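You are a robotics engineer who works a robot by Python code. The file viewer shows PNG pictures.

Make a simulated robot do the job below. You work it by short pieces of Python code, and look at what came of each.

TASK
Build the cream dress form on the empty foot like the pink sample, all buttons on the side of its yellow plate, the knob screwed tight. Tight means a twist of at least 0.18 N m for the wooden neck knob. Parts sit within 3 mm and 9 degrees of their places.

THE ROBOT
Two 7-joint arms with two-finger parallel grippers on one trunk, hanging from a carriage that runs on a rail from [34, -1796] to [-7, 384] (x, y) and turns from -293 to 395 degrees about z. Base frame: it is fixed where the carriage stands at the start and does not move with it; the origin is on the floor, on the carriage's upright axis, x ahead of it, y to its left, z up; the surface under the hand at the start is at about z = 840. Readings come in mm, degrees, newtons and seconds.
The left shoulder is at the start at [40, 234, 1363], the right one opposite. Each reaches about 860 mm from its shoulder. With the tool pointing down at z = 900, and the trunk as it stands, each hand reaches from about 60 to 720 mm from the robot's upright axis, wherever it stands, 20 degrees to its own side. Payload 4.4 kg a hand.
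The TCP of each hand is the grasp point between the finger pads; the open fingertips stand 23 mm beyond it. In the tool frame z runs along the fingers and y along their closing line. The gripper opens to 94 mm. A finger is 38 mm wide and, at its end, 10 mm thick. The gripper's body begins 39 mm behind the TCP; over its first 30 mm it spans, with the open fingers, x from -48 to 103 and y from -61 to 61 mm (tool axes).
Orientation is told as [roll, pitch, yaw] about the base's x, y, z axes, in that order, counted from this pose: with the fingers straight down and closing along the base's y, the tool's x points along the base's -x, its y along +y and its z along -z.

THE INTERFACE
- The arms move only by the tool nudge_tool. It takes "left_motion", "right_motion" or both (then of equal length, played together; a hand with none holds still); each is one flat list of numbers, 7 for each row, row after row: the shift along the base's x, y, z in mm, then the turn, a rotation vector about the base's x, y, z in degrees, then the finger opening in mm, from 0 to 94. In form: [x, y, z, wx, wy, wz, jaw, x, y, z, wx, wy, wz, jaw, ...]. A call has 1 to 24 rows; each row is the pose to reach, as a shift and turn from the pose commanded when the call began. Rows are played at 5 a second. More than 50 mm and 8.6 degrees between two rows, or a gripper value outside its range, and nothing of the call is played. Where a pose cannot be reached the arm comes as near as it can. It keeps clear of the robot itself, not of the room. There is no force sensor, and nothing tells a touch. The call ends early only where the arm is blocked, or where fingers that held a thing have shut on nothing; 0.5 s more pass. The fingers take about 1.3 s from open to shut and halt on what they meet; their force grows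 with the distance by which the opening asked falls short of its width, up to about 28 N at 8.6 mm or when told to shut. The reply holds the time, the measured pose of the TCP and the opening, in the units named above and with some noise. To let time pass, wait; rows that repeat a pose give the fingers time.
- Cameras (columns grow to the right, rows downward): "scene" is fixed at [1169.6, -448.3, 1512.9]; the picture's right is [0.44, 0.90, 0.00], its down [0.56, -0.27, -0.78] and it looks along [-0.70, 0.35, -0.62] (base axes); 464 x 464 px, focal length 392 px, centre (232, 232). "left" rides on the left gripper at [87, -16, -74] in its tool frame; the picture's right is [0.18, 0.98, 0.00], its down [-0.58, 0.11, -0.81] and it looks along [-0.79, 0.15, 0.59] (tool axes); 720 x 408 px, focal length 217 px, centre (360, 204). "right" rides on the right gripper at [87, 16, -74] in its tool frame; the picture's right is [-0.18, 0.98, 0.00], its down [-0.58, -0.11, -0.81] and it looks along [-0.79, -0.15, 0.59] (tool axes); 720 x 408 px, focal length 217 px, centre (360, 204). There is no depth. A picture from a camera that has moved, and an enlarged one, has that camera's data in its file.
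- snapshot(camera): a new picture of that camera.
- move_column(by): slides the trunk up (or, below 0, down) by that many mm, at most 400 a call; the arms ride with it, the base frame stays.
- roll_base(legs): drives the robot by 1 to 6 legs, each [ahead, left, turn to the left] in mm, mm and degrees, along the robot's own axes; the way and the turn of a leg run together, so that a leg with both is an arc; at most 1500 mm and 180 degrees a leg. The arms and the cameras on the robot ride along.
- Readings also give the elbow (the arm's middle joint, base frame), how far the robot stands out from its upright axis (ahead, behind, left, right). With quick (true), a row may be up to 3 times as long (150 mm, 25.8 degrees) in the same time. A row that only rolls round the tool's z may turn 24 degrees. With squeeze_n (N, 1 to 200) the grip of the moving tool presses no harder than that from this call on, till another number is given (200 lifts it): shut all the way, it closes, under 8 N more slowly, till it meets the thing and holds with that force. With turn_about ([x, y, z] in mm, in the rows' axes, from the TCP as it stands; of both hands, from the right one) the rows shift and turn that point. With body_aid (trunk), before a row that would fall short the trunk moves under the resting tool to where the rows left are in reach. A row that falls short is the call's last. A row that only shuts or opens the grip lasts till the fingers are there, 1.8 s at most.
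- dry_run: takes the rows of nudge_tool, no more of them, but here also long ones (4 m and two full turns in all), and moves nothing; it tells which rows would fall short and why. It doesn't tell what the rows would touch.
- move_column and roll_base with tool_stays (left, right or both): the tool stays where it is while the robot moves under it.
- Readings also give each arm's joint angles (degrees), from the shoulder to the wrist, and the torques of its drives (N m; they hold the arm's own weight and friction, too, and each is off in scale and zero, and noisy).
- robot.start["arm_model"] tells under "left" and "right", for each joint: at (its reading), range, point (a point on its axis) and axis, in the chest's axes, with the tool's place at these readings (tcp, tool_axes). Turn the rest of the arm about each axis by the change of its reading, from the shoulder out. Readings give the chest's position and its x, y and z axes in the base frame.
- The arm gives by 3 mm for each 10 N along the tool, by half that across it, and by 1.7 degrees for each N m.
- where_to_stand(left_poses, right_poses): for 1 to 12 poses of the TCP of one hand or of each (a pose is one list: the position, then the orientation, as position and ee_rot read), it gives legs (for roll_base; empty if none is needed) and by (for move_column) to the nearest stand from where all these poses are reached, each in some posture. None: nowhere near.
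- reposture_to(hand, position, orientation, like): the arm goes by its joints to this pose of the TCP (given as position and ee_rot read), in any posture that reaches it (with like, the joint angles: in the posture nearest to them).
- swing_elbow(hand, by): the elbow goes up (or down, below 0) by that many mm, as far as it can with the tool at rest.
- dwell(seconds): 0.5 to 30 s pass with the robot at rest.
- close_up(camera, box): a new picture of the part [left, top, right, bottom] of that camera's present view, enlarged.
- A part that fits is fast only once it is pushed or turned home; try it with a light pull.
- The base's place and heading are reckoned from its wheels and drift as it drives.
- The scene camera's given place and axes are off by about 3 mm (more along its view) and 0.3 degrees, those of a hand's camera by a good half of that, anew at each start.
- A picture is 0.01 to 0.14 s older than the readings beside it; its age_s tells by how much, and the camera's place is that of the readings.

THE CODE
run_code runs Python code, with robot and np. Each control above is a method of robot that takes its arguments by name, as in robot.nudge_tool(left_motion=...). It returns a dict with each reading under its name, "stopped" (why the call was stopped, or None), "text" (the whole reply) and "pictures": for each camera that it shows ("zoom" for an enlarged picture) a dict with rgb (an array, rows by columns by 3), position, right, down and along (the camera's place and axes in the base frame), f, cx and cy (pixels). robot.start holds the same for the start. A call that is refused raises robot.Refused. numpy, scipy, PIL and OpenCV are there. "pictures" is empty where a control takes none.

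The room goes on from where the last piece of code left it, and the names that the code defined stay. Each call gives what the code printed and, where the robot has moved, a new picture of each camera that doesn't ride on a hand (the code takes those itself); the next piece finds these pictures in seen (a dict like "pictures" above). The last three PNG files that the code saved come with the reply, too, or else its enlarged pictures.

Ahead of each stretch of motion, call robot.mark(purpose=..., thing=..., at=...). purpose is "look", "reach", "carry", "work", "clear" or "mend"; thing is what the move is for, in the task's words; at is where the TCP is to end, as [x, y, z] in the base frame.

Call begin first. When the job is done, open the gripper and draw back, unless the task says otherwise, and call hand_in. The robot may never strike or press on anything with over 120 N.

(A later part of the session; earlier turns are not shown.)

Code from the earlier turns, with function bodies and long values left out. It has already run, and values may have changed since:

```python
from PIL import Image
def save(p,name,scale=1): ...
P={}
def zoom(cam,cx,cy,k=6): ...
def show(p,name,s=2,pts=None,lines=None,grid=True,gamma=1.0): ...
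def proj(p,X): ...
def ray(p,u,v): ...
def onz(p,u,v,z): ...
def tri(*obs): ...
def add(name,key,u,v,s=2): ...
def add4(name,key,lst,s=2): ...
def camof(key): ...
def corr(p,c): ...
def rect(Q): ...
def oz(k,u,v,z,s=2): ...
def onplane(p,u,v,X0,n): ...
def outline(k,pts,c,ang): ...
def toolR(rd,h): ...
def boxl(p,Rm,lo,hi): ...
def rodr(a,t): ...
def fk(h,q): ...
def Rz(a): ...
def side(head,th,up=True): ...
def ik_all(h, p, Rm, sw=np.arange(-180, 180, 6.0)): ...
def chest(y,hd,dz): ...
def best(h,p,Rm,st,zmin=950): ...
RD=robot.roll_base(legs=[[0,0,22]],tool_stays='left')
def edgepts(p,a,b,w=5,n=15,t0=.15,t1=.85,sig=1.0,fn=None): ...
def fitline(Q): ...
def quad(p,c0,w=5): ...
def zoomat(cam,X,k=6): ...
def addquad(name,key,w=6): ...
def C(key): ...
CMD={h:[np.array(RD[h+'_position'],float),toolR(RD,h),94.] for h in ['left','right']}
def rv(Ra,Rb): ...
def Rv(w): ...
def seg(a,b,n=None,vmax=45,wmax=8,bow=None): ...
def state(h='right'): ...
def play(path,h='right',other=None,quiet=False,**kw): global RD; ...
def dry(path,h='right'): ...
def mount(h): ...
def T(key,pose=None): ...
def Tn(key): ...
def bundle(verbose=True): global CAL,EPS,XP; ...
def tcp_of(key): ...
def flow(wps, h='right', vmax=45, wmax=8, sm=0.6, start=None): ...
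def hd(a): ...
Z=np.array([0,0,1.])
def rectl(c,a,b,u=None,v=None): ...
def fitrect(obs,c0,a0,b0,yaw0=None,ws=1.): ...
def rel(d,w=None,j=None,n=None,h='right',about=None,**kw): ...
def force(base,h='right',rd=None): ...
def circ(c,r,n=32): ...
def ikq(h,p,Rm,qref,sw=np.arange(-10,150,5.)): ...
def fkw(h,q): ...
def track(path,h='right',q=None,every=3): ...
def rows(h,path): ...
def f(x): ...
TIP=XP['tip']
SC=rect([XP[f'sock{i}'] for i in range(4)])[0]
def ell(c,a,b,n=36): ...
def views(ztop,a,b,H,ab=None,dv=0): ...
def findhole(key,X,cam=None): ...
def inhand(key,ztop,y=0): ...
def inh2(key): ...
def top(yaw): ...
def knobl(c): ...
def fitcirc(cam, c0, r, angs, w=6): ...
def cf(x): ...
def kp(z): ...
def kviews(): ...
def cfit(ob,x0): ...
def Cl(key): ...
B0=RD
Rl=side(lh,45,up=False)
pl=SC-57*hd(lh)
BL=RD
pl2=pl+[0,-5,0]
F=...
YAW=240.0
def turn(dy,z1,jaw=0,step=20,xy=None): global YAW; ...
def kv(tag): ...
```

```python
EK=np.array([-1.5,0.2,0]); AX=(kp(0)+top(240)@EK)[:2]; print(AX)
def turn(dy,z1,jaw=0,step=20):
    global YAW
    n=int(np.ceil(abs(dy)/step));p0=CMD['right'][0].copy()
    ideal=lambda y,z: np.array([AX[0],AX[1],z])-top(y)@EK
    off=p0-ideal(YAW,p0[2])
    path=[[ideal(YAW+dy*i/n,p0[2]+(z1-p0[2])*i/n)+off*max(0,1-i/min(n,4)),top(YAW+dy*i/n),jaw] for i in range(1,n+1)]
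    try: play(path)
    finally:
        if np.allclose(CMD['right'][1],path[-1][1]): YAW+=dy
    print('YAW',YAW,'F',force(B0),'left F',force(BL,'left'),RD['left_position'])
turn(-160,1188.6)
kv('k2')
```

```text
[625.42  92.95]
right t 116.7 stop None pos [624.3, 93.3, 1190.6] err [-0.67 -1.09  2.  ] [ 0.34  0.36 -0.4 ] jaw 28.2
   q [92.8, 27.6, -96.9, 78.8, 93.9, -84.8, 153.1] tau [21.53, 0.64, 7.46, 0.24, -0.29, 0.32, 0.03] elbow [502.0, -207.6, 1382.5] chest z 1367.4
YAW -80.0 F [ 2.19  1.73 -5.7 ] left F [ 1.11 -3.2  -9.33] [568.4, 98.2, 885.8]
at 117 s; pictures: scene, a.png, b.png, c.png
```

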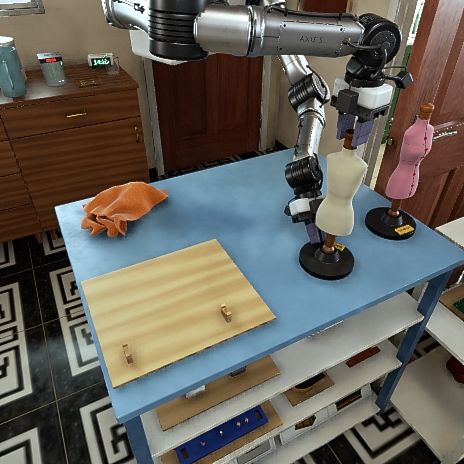

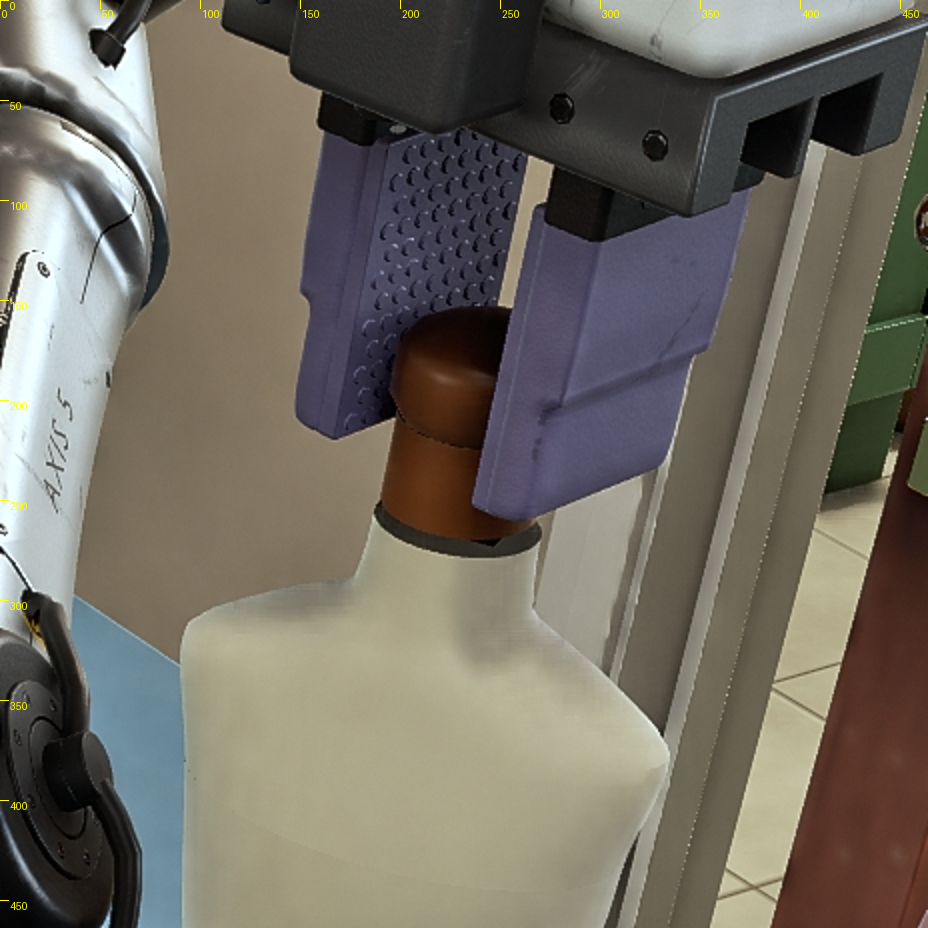

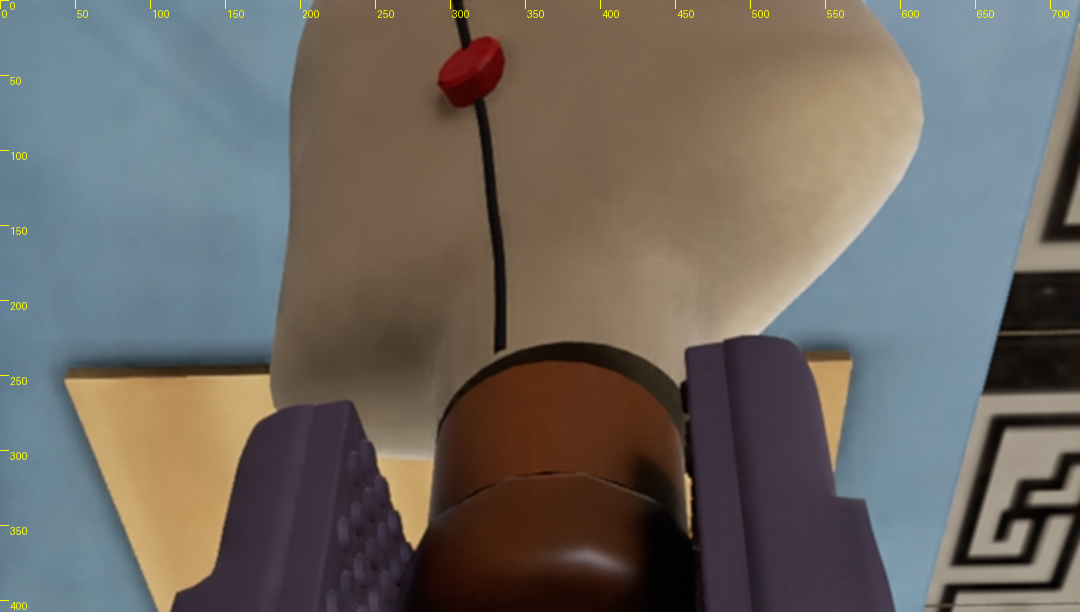

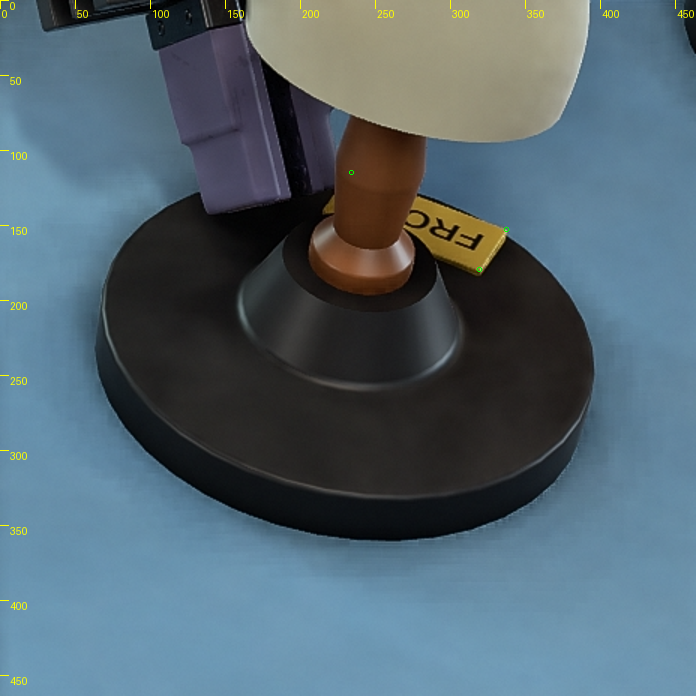

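```python
def regrip(y1,z1,op=44):
    global YAW,EK
    p0=CMD['right'][0].copy();p1=np.array([AX[0],AX[1],z1]);n=int(np.ceil(abs(y1-YAW)/22))
    path=[[p0,top(YAW),op]]+[[p0+(p1-p0)*i/n,top(YAW+(y1-YAW)*i/n),op] for i in range(1,n+1)]+[[p1,top(y1),0]]
    play(path);YAW=y1;EK=np.zeros(3)
    print('F',force(B0))
regrip(240,1190.0)
kv('k3')
```

```text
right t 121.6 stop None pos [624.8, 91.8, 1190.1] err [-0.62 -1.15  0.1 ] [ 0.26 -0.15 -0.1 ] jaw 28.2
   q [90.2, 28.0, -93.1, 79.2, 90.7, -86.9, -166.8] tau [23.48, 0.81, 8.13, 0.63, -0.15, 0.05, 0.01] elbow [500.4, -209.0, 1371.7] chest z 1369.0
F [ 0.76  0.4  -2.43]
at 122 s; pictures: scene, a.png, b.png, c.png
```

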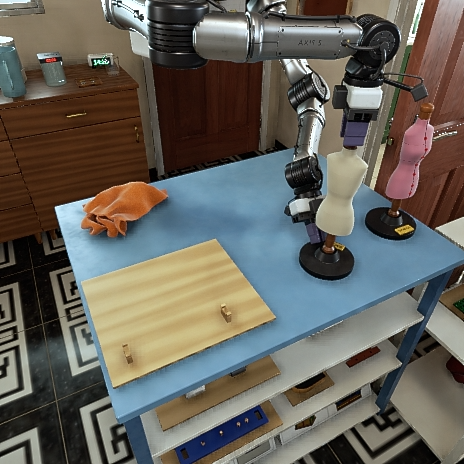

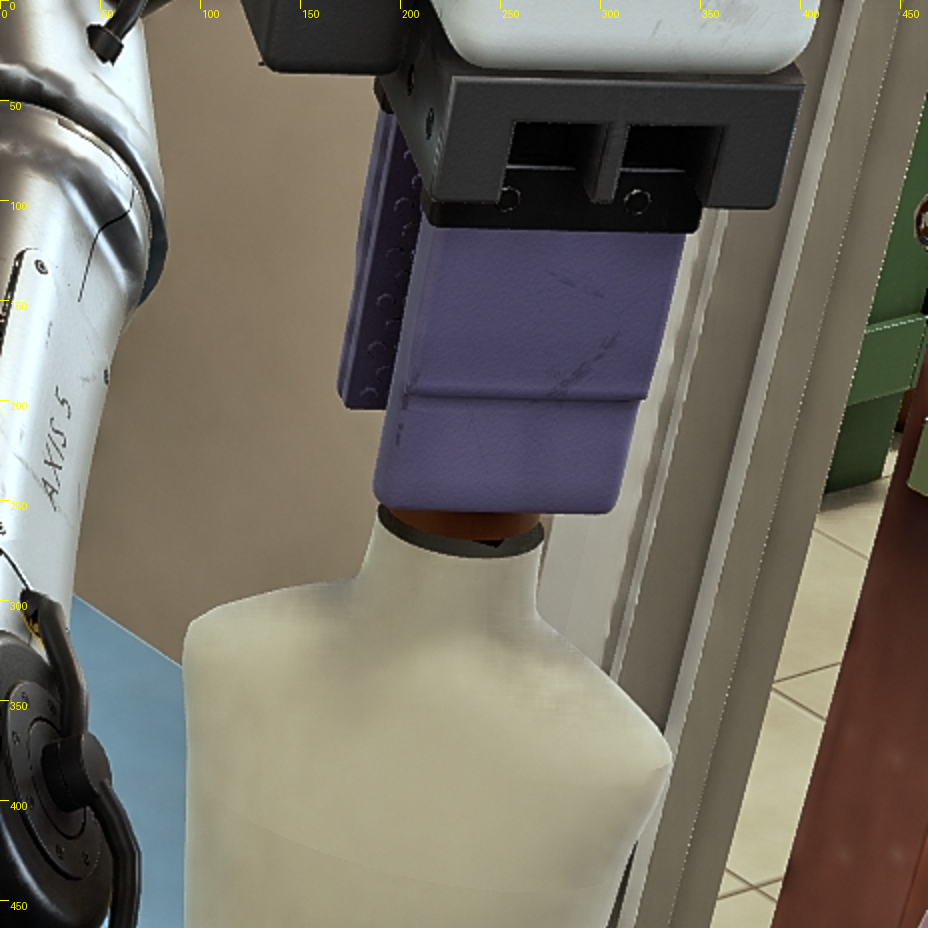

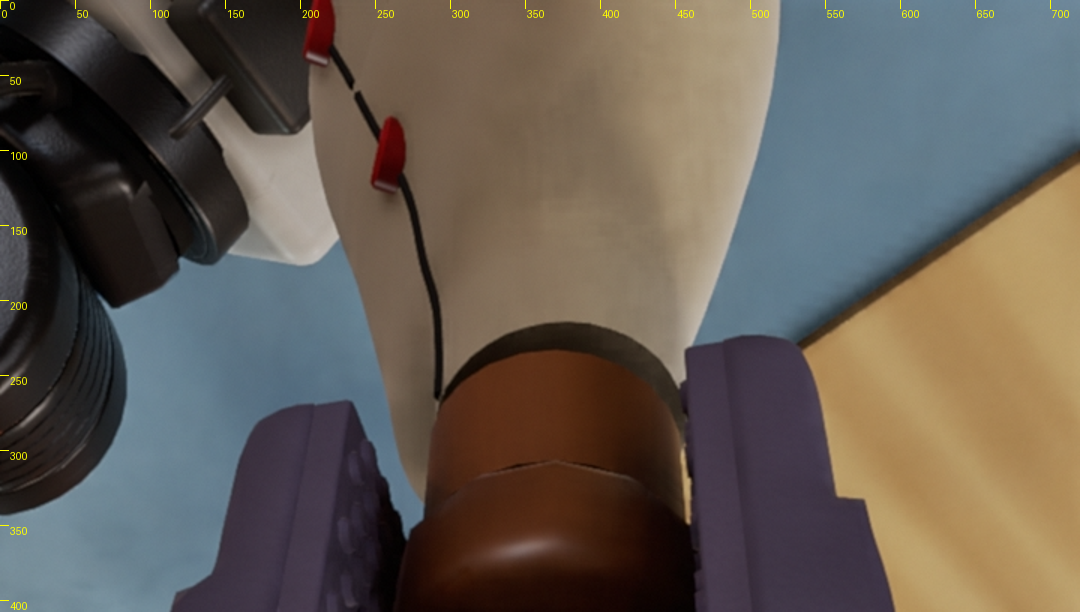

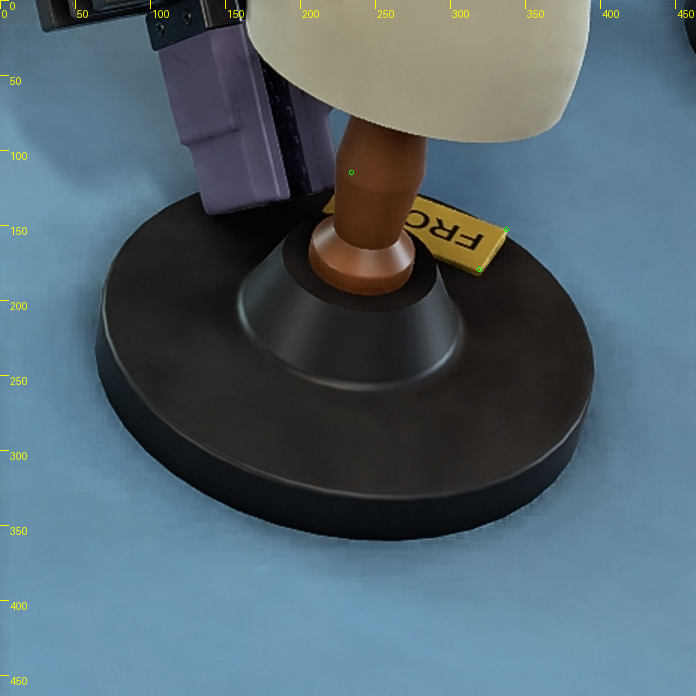

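```python
robot.mark(purpose='work',thing='wooden neck knob',at=[float(AX[0]),float(AX[1]),1187.8])
turn(-330,1187.8,step=21)
kv('k4')
```

```text
right t 125.3 stop None pos [625.4, 91.4, 1190.4] err [-0.02 -1.55  2.6 ] [ 0.1 -0.  -0.3] jaw 28.2
   q [92.7, 27.7, -97.3, 79.1, 93.6, -84.5, 163.3] tau [21.55, -0.02, 7.48, -0.32, -0.13, 0.1, 0.05] elbow [497.9, -210.0, 1380.4] chest z 1368.0
YAW -90 F [ 1.33  0.78 -5.12] left F [ 1.29 -3.56 -8.8 ] [568.6, 97.9, 885.8]
at 125 s; pictures: scene, a.png, b.png, c.png
```

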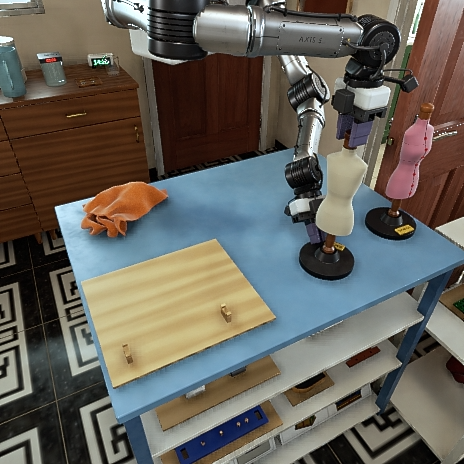

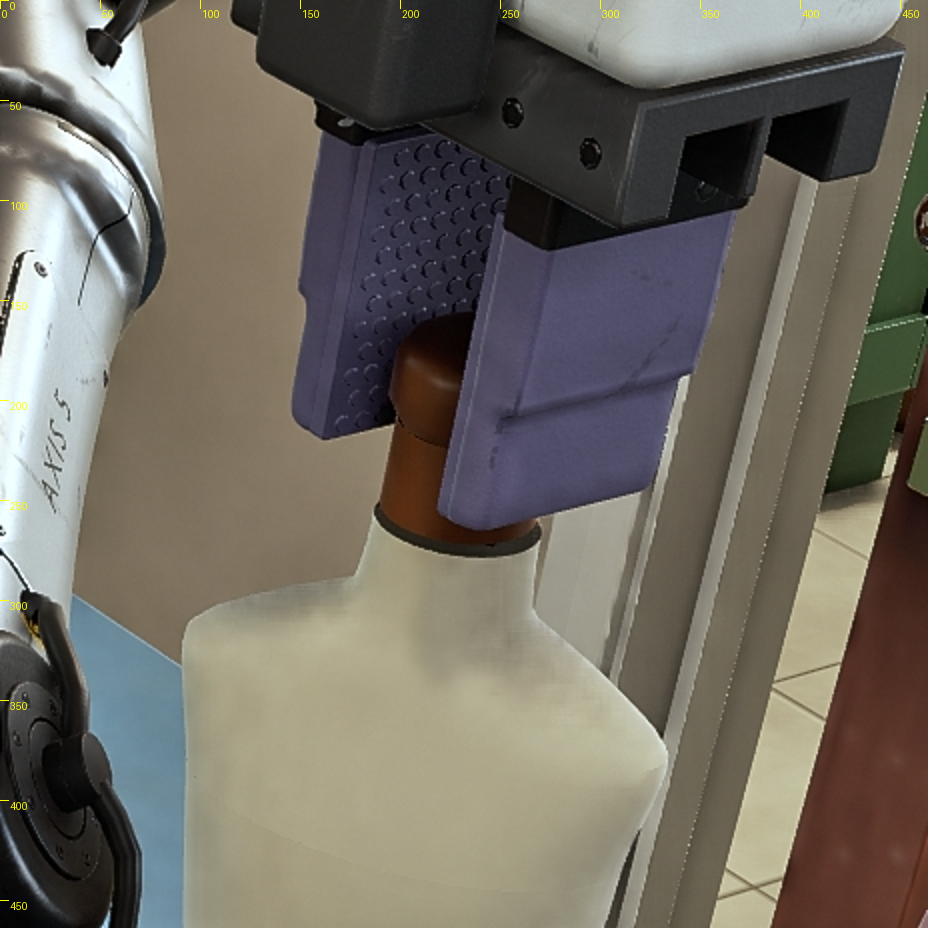

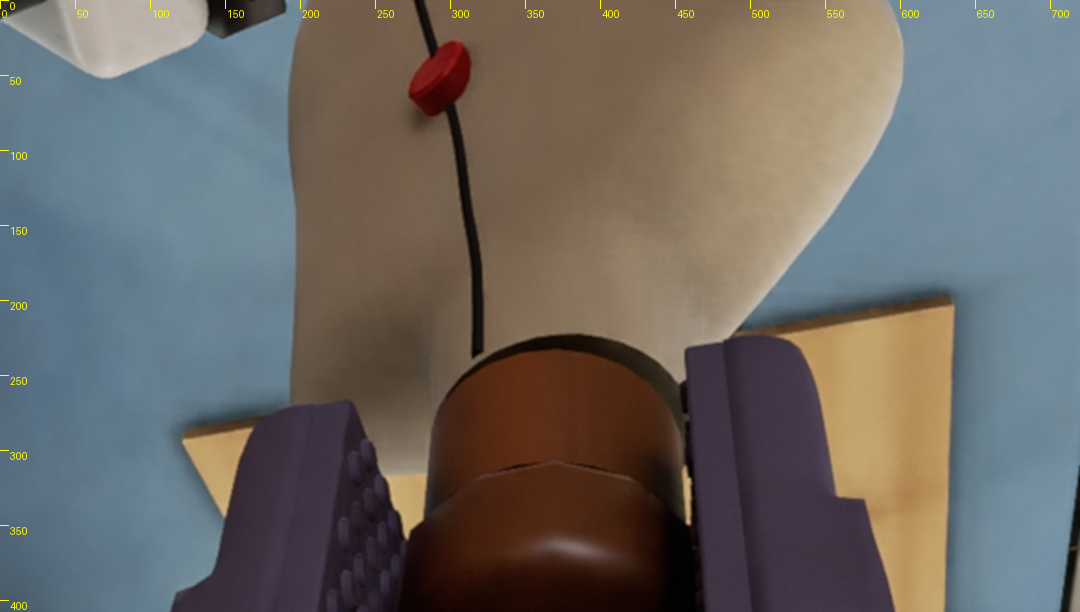

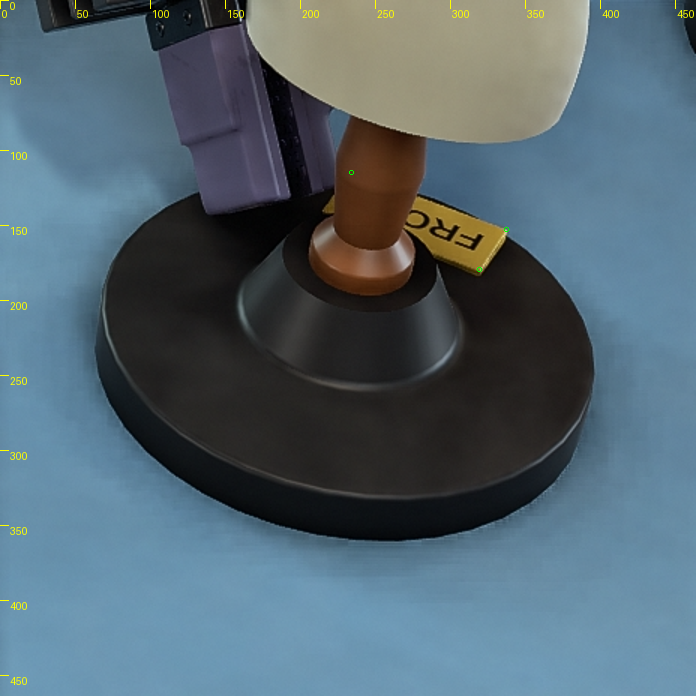

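```python
robot.mark(purpose='work',thing='wooden neck knob',at=[float(AX[0]),float(AX[1]),1186.8])
regrip(240,1189.0)
P['r_k5']=zoom('right',355,125,4);P['s_k5']=zoomat('scene',TIP,6)
for dy,z in ((-168,1187.5),(-162,1186.9)):
    turn(dy,z,step=21)
    if abs(RD['right_joint torques'][6])>0.15: break
kv('k6')
im=Image.new('RGB',(3*400,400))
for i,k in enumerate(('r_k0','r_k3','r_k5')): im.paste(Image.fromarray(P[k]['rgb'][170:370,270:470]).resize((400,400),Image.BICUBIC),(400*i,0))
im.save('b.png')
```

```text
right t 130.4 stop None pos [625.7, 91.4, 1189.9] err [ 0.28 -1.55  0.9 ] [ 0.14  0.04 -0.1 ] jaw 28.3
   q [90.2, 27.9, -93.5, 79.0, 90.8, -86.7, -166.9] tau [24.83, 0.01, 9.14, 0.44, -0.01, -0.04, 0.0] elbow [500.9, -209.5, 1369.2] chest z 1370.3
F [-0.03  0.23  0.44]
right t 132.5 stop None pos [625.0, 91.6, 1188.9] err [-0.42 -1.35  1.4 ] [ 0.09  0.28 -0.5 ] jaw 28.3
   q [91.2, 27.8, -94.8, 78.9, 92.2, -86.1, 1.3] tau [22.63, 0.64, 8.09, 0.42, -0.26, 0.1, 0.0] elbow [499.7, -208.7, 1372.7] chest z 1367.3
YAW 72 F [ 1.42  0.64 -3.33] left F [-0.53 -3.12 -8.02] [568.6, 97.9, 885.0]
right t 134.4 stop None pos [626.4, 93.4, 1188.2] err [0.98 0.45 1.3 ] [ 0.4 -0.  -0.3] jaw 28.2
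   q [93.0, 27.6, -97.9, 79.0, 94.0, -83.9, 163.2] tau [22.6, -0.11, 8.29, -0.08, -0.08, 0.15, 0.01] elbow [498.8, -205.2, 1381.1] chest z 1367.9
YAW -90 F [ 1.03  1.18 -3.11] left F [ 1.05 -2.75 -8.87] [568.6, 97.9, 885.0]
at 134 s; pictures: scene, a.png, c.png, b.png
```

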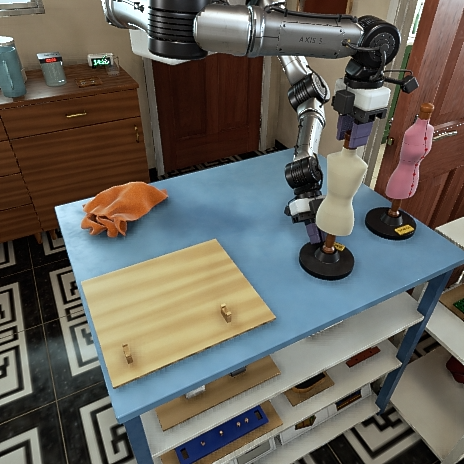

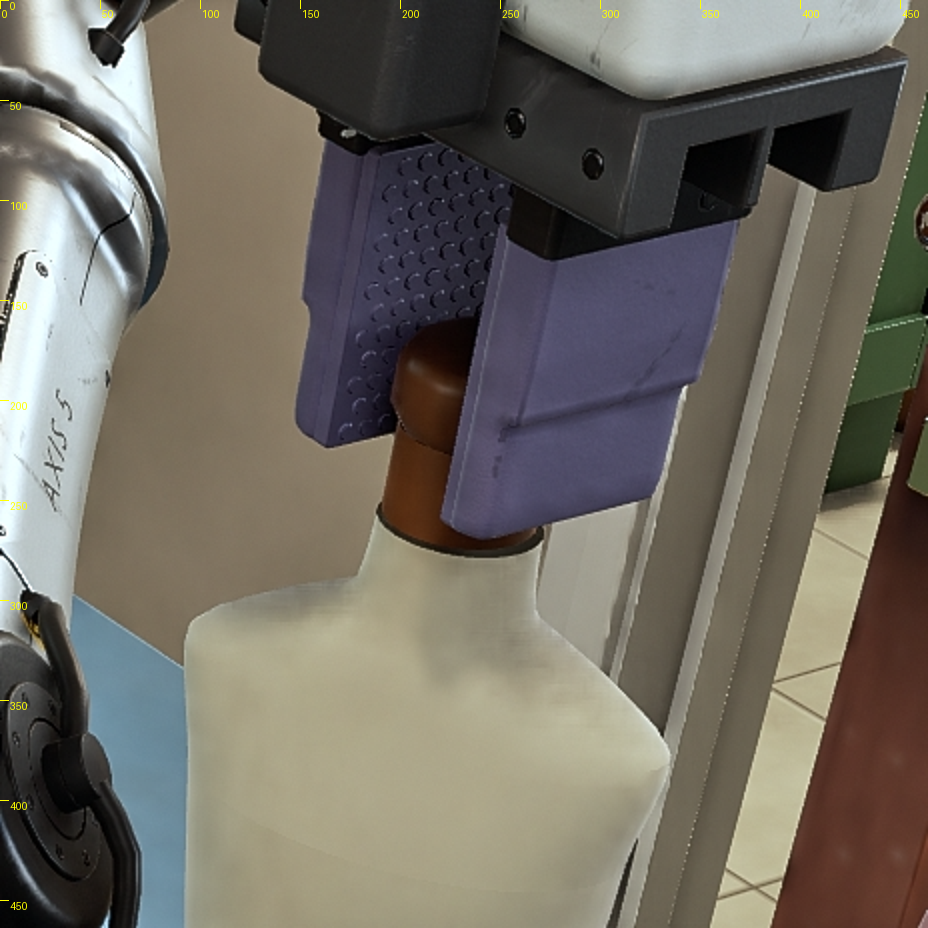

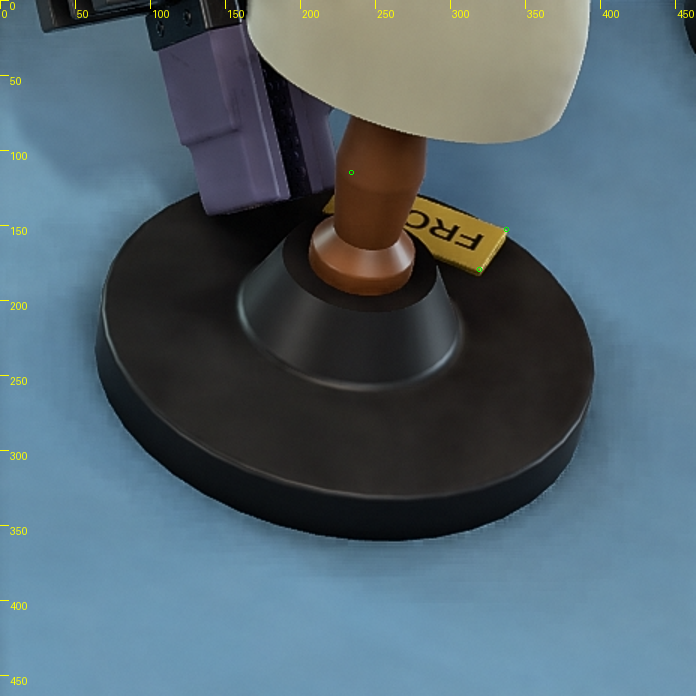

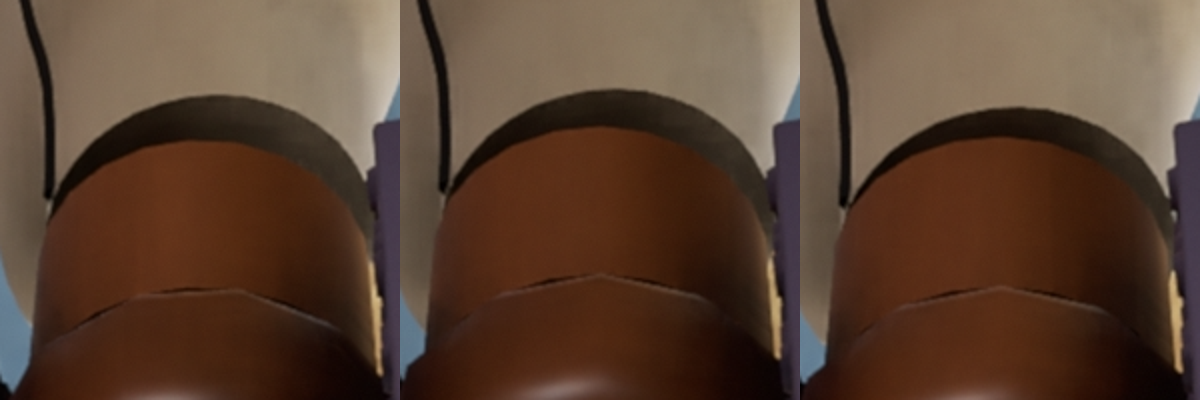

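```python
def strip(keys,name='b.png'):
    im=Image.new('RGB',(len(keys)*400,400))
    for i,k in enumerate(keys):
        a=(255*(P[k]['rgb'][170:370,270:470]/255.)**0.7).astype(np.uint8)
        im.paste(Image.fromarray(a).resize((400,400),Image.BICUBIC),(400*i,0))
    im.save(name)
strip(['r_k4','r_k5','r_k6'])
P['s_pk']=zoomat('scene',[584,345,1165],6);show(P['s_pk'],'a.png',2)
```

```text
at 134 s; pictures: b.png, a.png
```

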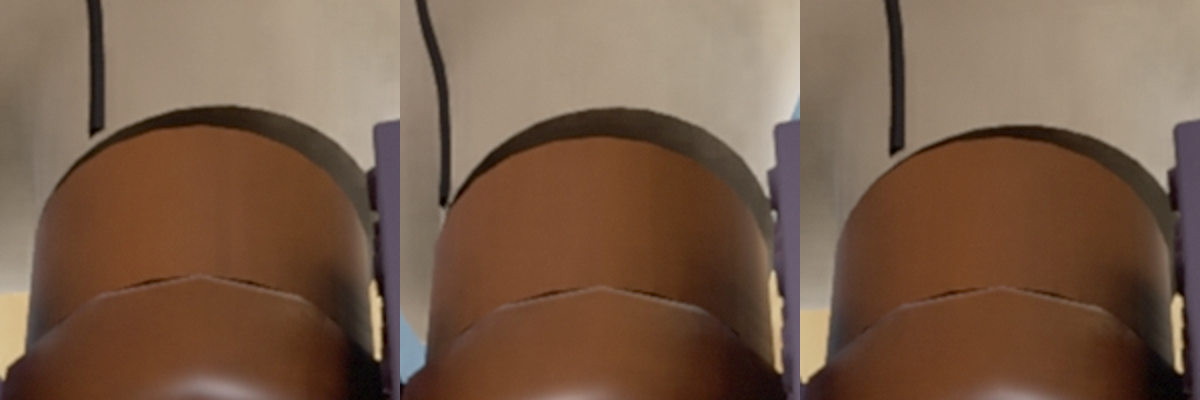

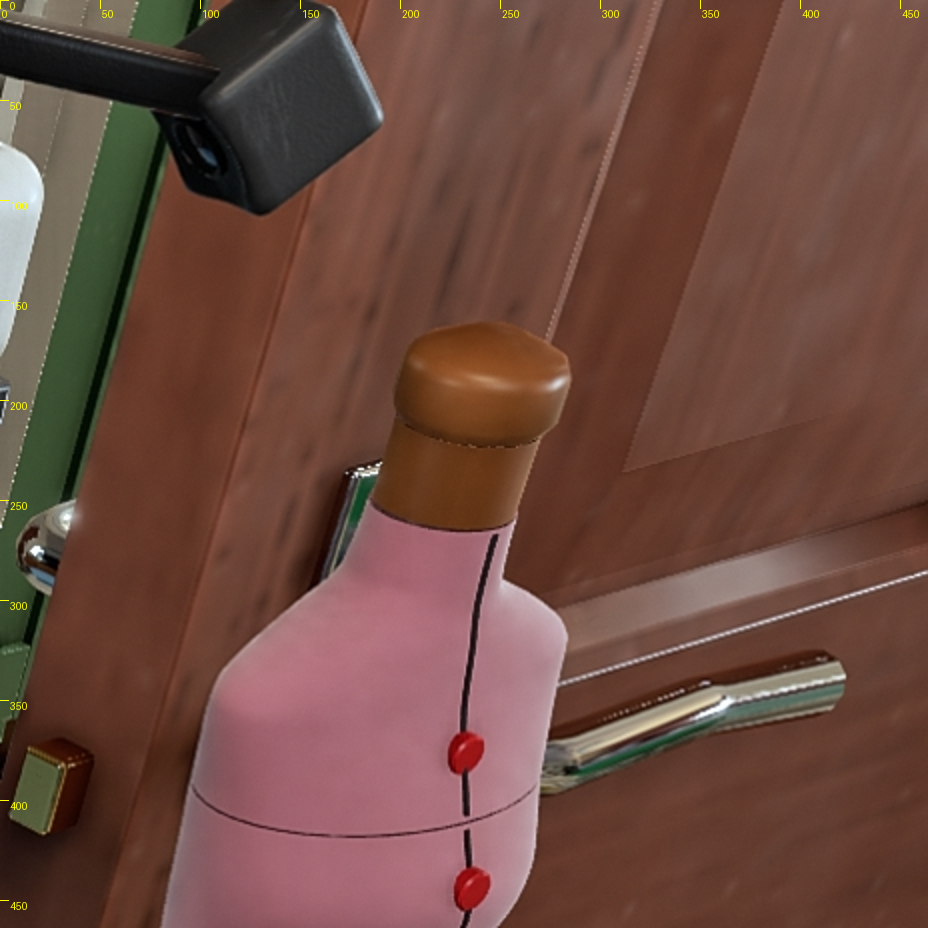

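```python
robot.mark(purpose='work',thing='wooden neck knob',at=[float(AX[0]),float(AX[1]),1185.8])
regrip(240,1188.0)
P['r_k7']=zoom('right',355,125,4);ks=['r_k7']
for i,(dy,z) in enumerate(((-70,1186.5),(-70,1186.2),(-70,1186.0),(-70,1185.8),(-50,1185.6))):
    turn(dy,z,step=18)
    k='r_k7%d'%i;P[k]=zoom('right',355,125,4);ks.append(k)
    if abs(RD['right_joint torques'][6])>0.12: break
kv('k8');strip(ks[-4:])
```

```text
right t 139.4 stop None pos [625.8, 91.6, 1189.5] err [ 0.38 -1.35  1.5 ] [ 0.21 -0.24 -0.4 ] jaw 28.2
   q [89.8, 28.0, -92.7, 79.1, 90.3, -87.0, -166.6] tau [23.38, 0.22, 7.96, 0.48, -0.09, 0.03, 0.04] elbow [502.5, -212.2, 1367.0] chest z 1369.3
F [ 0.5   0.46 -2.77]
right t 140.6 stop None pos [625.0, 90.6, 1188.8] err [-0.42 -2.35  2.3 ] [-0.04 -0.2  -0.5 ] jaw 28.2
   q [90.5, 27.8, -94.1, 79.3, 91.0, -86.4, -96.3] tau [22.02, 1.19, 7.8, 0.62, -0.04, 0.02, 0.04] elbow [499.6, -213.1, 1370.6] chest z 1370.8
YAW 170 F [ 0.26  0.26 -3.93] left F [ 0.6  -3.2  -8.41] [568.6, 97.8, 885.0]
right t 141.9 stop None pos [624.6, 93.0, 1188.3] err [-0.82  0.05  2.1 ] [-0.15  0.28 -0.6 ] jaw 28.2
   q [90.9, 27.6, -94.7, 78.6, 91.8, -86.3, -26.6] tau [20.34, 0.45, 6.88, 0.49, -0.26, 0.12, -0.01] elbow [497.4, -206.8, 1371.5] chest z 1370.4
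YAW 100 F [ 1.41  0.79 -7.11] left F [ 2.1  -2.86 -7.79] [568.6, 97.8, 885.0]
right t 143.0 stop None pos [624.5, 92.5, 1188.1] err [-0.92 -0.45  2.1 ] [ 0.26  0.15 -0.5 ] jaw 28.2
   q [91.2, 27.8, -95.2, 79.0, 92.2, -85.6, 43.3] tau [21.5, 0.63, 7.59, 0.19, 0.0, 0.09, 0.02] elbow [500.3, -211.4, 1375.1] chest z 1369.5
YAW 30 F [ 0.46  0.75 -4.85] left F [ 4.37 -3.47 -9.8 ] [568.6, 97.8, 885.0]
right t 144.2 stop None pos [624.8, 92.6, 1187.9] err [-0.62 -0.35  2.1 ] [-0.06 -0.08 -0.3 ] jaw 28.2
   q [91.9, 27.7, -96.3, 78.9, 92.7, -85.0, 113.2] tau [21.61, 0.05, 7.89, 0.04, -0.13, 0.06, 0.05] elbow [500.3, -208.8, 1375.9] chest z 1369.6
YAW -40 F [ 0.98  0.67 -4.32] left F [ 0.66 -2.79 -7.58] [568.6, 97.8, 885.0]
right t 145.2 stop None pos [625.1, 92.8, 1187.9] err [-0.32 -0.15  2.3 ] [-0.1  0.  -0.2] jaw 28.2
   q [92.3, 27.6, -96.8, 79.0, 93.1, -84.9, 163.3] tau [21.94, -0.21, 7.48, 0.07, -0.23, 0.14, 0.05] elbow [502.1, -207.9, 1375.2] chest z 1366.1
YAW -90 F [ 1.57  1.   -5.01] left F [ 3.05 -3.33 -9.24] [568.6, 97.8, 885.0]
at 145 s; pictures: scene, a.png, c.png, b.png
```

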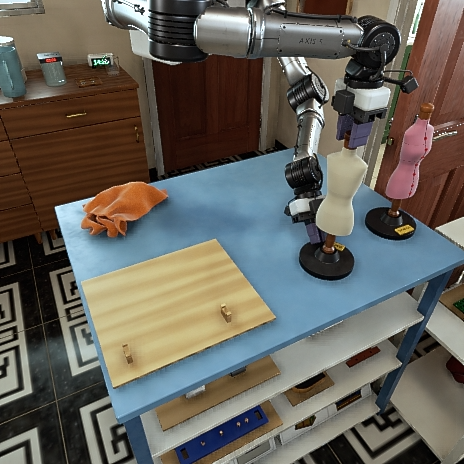

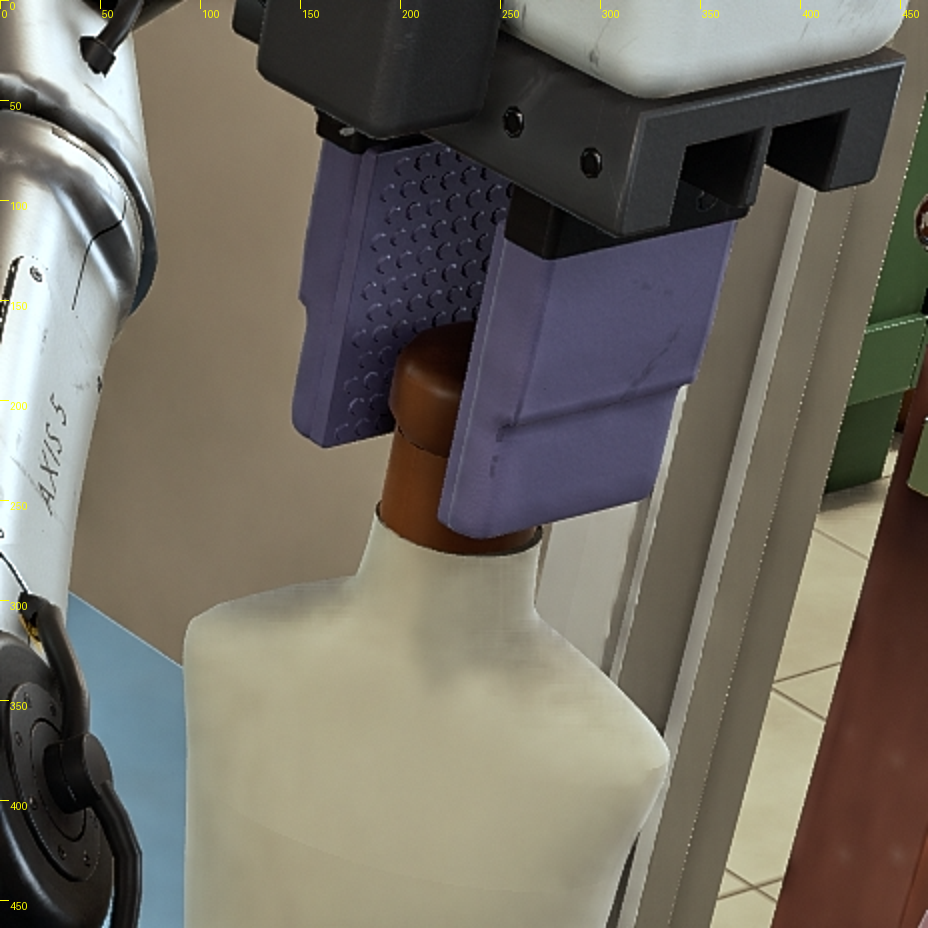

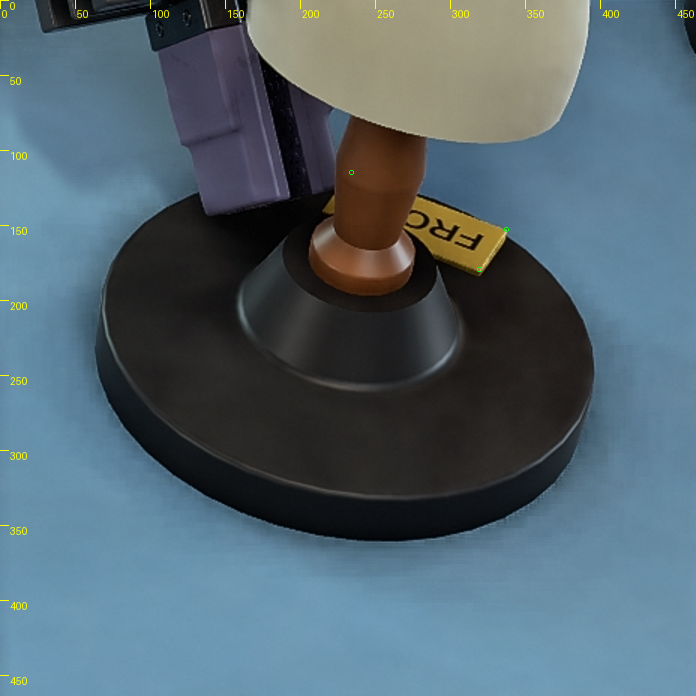

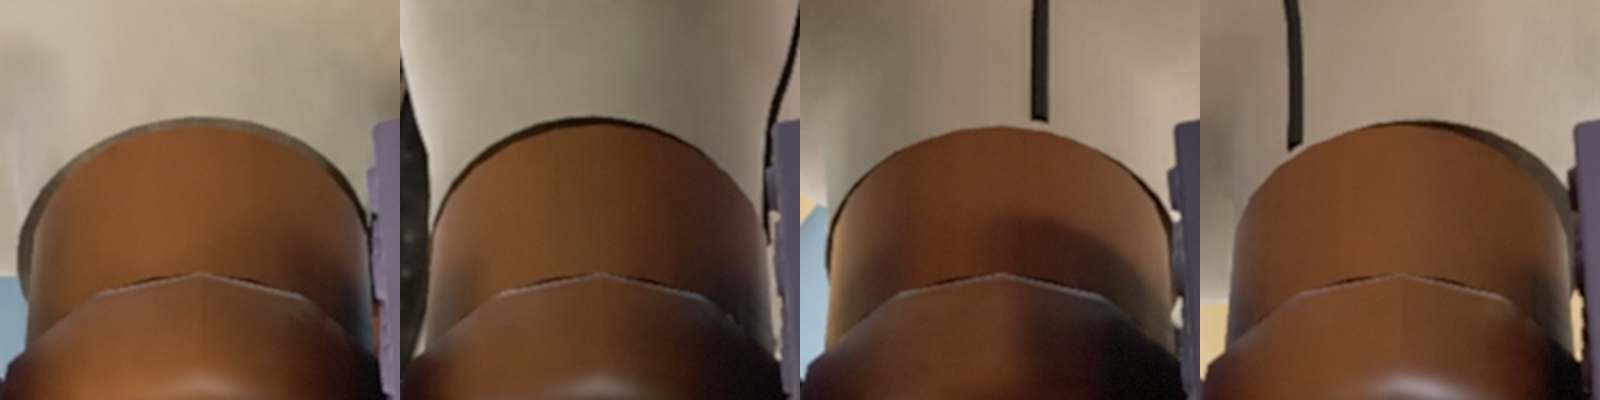

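```python
robot.mark(purpose='work',thing='wooden neck knob',at=[float(AX[0]),float(AX[1]),1185.2])
regrip(240,1187.3)
P['r_k9']=zoom('right',355,125,4);ks=['r_k9']
for i,(dy,z) in enumerate(((-70,1185.8),(-70,1185.5))):
    turn(dy,z,step=14)
    k='r_k9%d'%i;P[k]=zoom('right',355,125,4);ks.append(k)
    if abs(RD['right_joint torques'][6])>0.12: break
kv('k10');strip(ks[-4:])
```

```text
right t 150.4 stop None pos [624.8, 92.8, 1188.4] err [-0.62 -0.15  1.1 ] [ 0.17 -0.1  -0.1 ] jaw 28.2
   q [90.1, 27.8, -93.2, 78.9, 90.7, -86.8, -166.9] tau [23.36, 0.35, 8.02, 0.6, -0.12, 0.06, -0.01] elbow [501.0, -210.6, 1366.3] chest z 1369.1
F [ 0.62  0.58 -2.76]
right t 151.8 stop None pos [624.6, 92.1, 1188.8] err [-0.82 -0.85  3.  ] [-0.35 -0.24 -0.4 ] jaw 28.2
   q [90.7, 27.8, -94.4, 79.3, 91.0, -86.3, -96.2] tau [21.75, -0.29, 7.25, 0.56, -0.09, 0.09, 0.03] elbow [498.4, -210.3, 1373.2] chest z 1369.4
YAW 170 F [ 0.54  0.92 -5.35] left F [ 1.33 -3.57 -8.05] [568.7, 97.7, 885.0]
right t 153.2 stop None pos [625.1, 92.1, 1188.6] err [-0.32 -0.85  3.1 ] [-0.15  0.28 -0.2 ] jaw 28.2
   q [90.6, 27.7, -94.3, 78.8, 91.5, -86.4, -26.9] tau [20.7, 0.59, 6.93, -0.18, -0.14, 0.04, 0.22] elbow [500.5, -209.4, 1370.0] chest z 1370.1
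YAW 100 F [ 1.18  0.3  -6.5 ] left F [-0.97 -2.38 -5.64] [568.7, 97.7, 885.0]
at 153 s; pictures: scene, a.png, c.png, b.png
```

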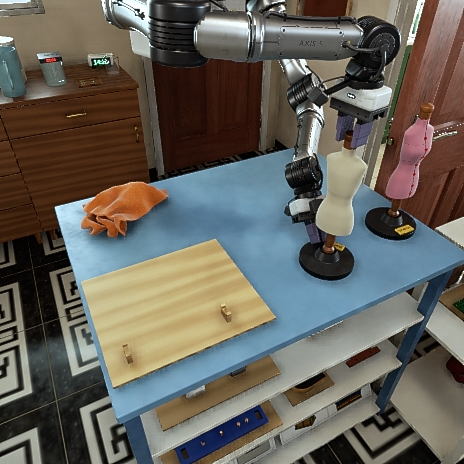

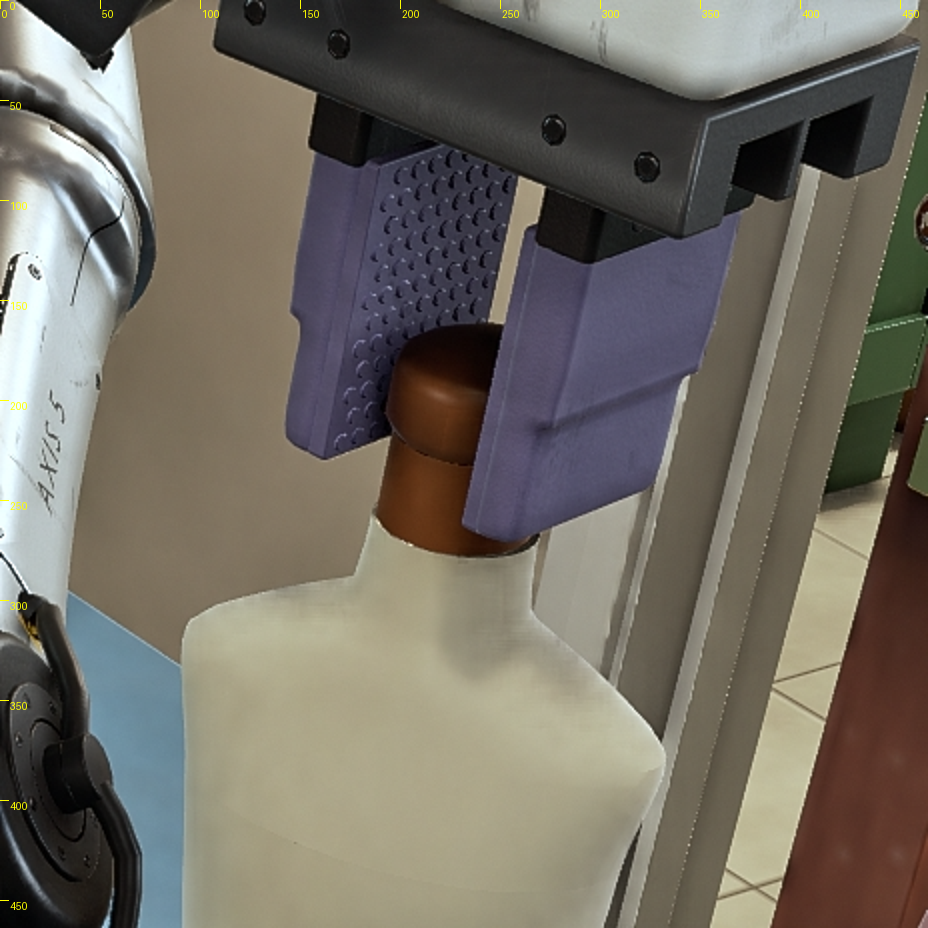

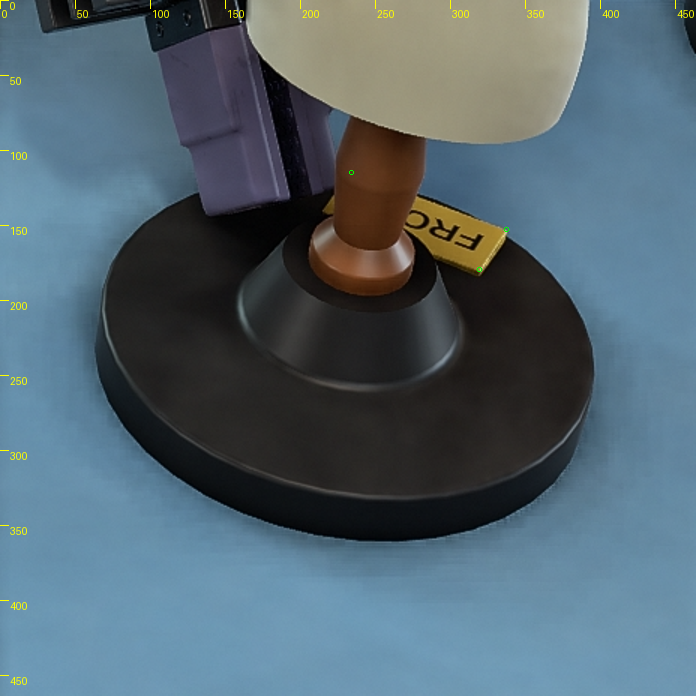

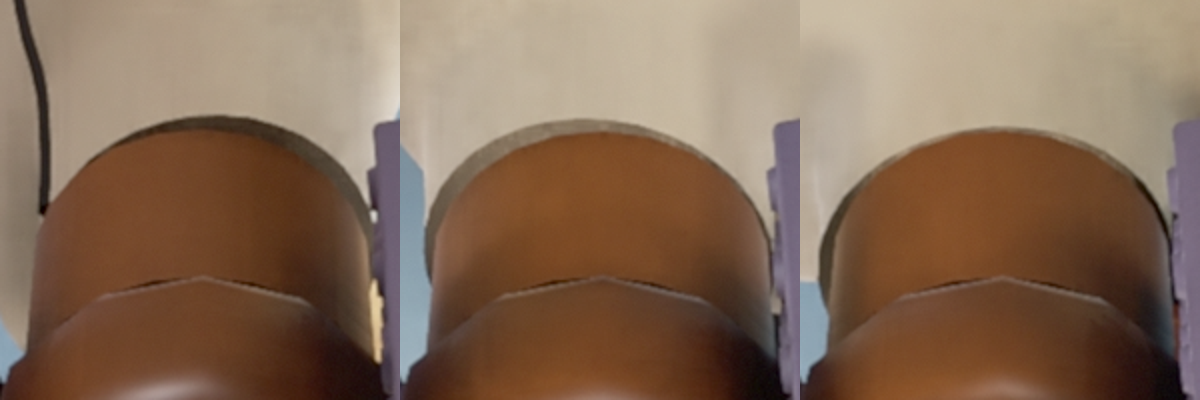

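```python
s=robot.snapshot(camera='scene');print([k for k in s.keys()])
turn(-12,1185.5,step=6)
P['r_k11']=zoom('right',355,125,4);ks.append('r_k11')
kv('k11');strip(ks[-4:])
```

```text
['stopped', 'text', 'taken', 'pictures']
right t 154.0 stop None pos [625.6, 91.8, 1188.1] err [ 0.18 -1.15  2.6 ] [0.01 0.2  0.3 ] jaw 28.2
   q [90.3, 27.7, -93.9, 78.8, 91.1, -86.6, -15.3] tau [21.72, 0.57, 6.46, -0.13, -0.4, -0.08, 0.23] elbow [500.3, -209.7, 1368.6] chest z 1370.1
YAW 88 F [ 2.03 -0.6  -6.4 ] left F [ 2.27 -3.9  -9.12] [568.7, 97.7, 885.0]
at 154 s; pictures: scene, a.png, c.png, b.png
```

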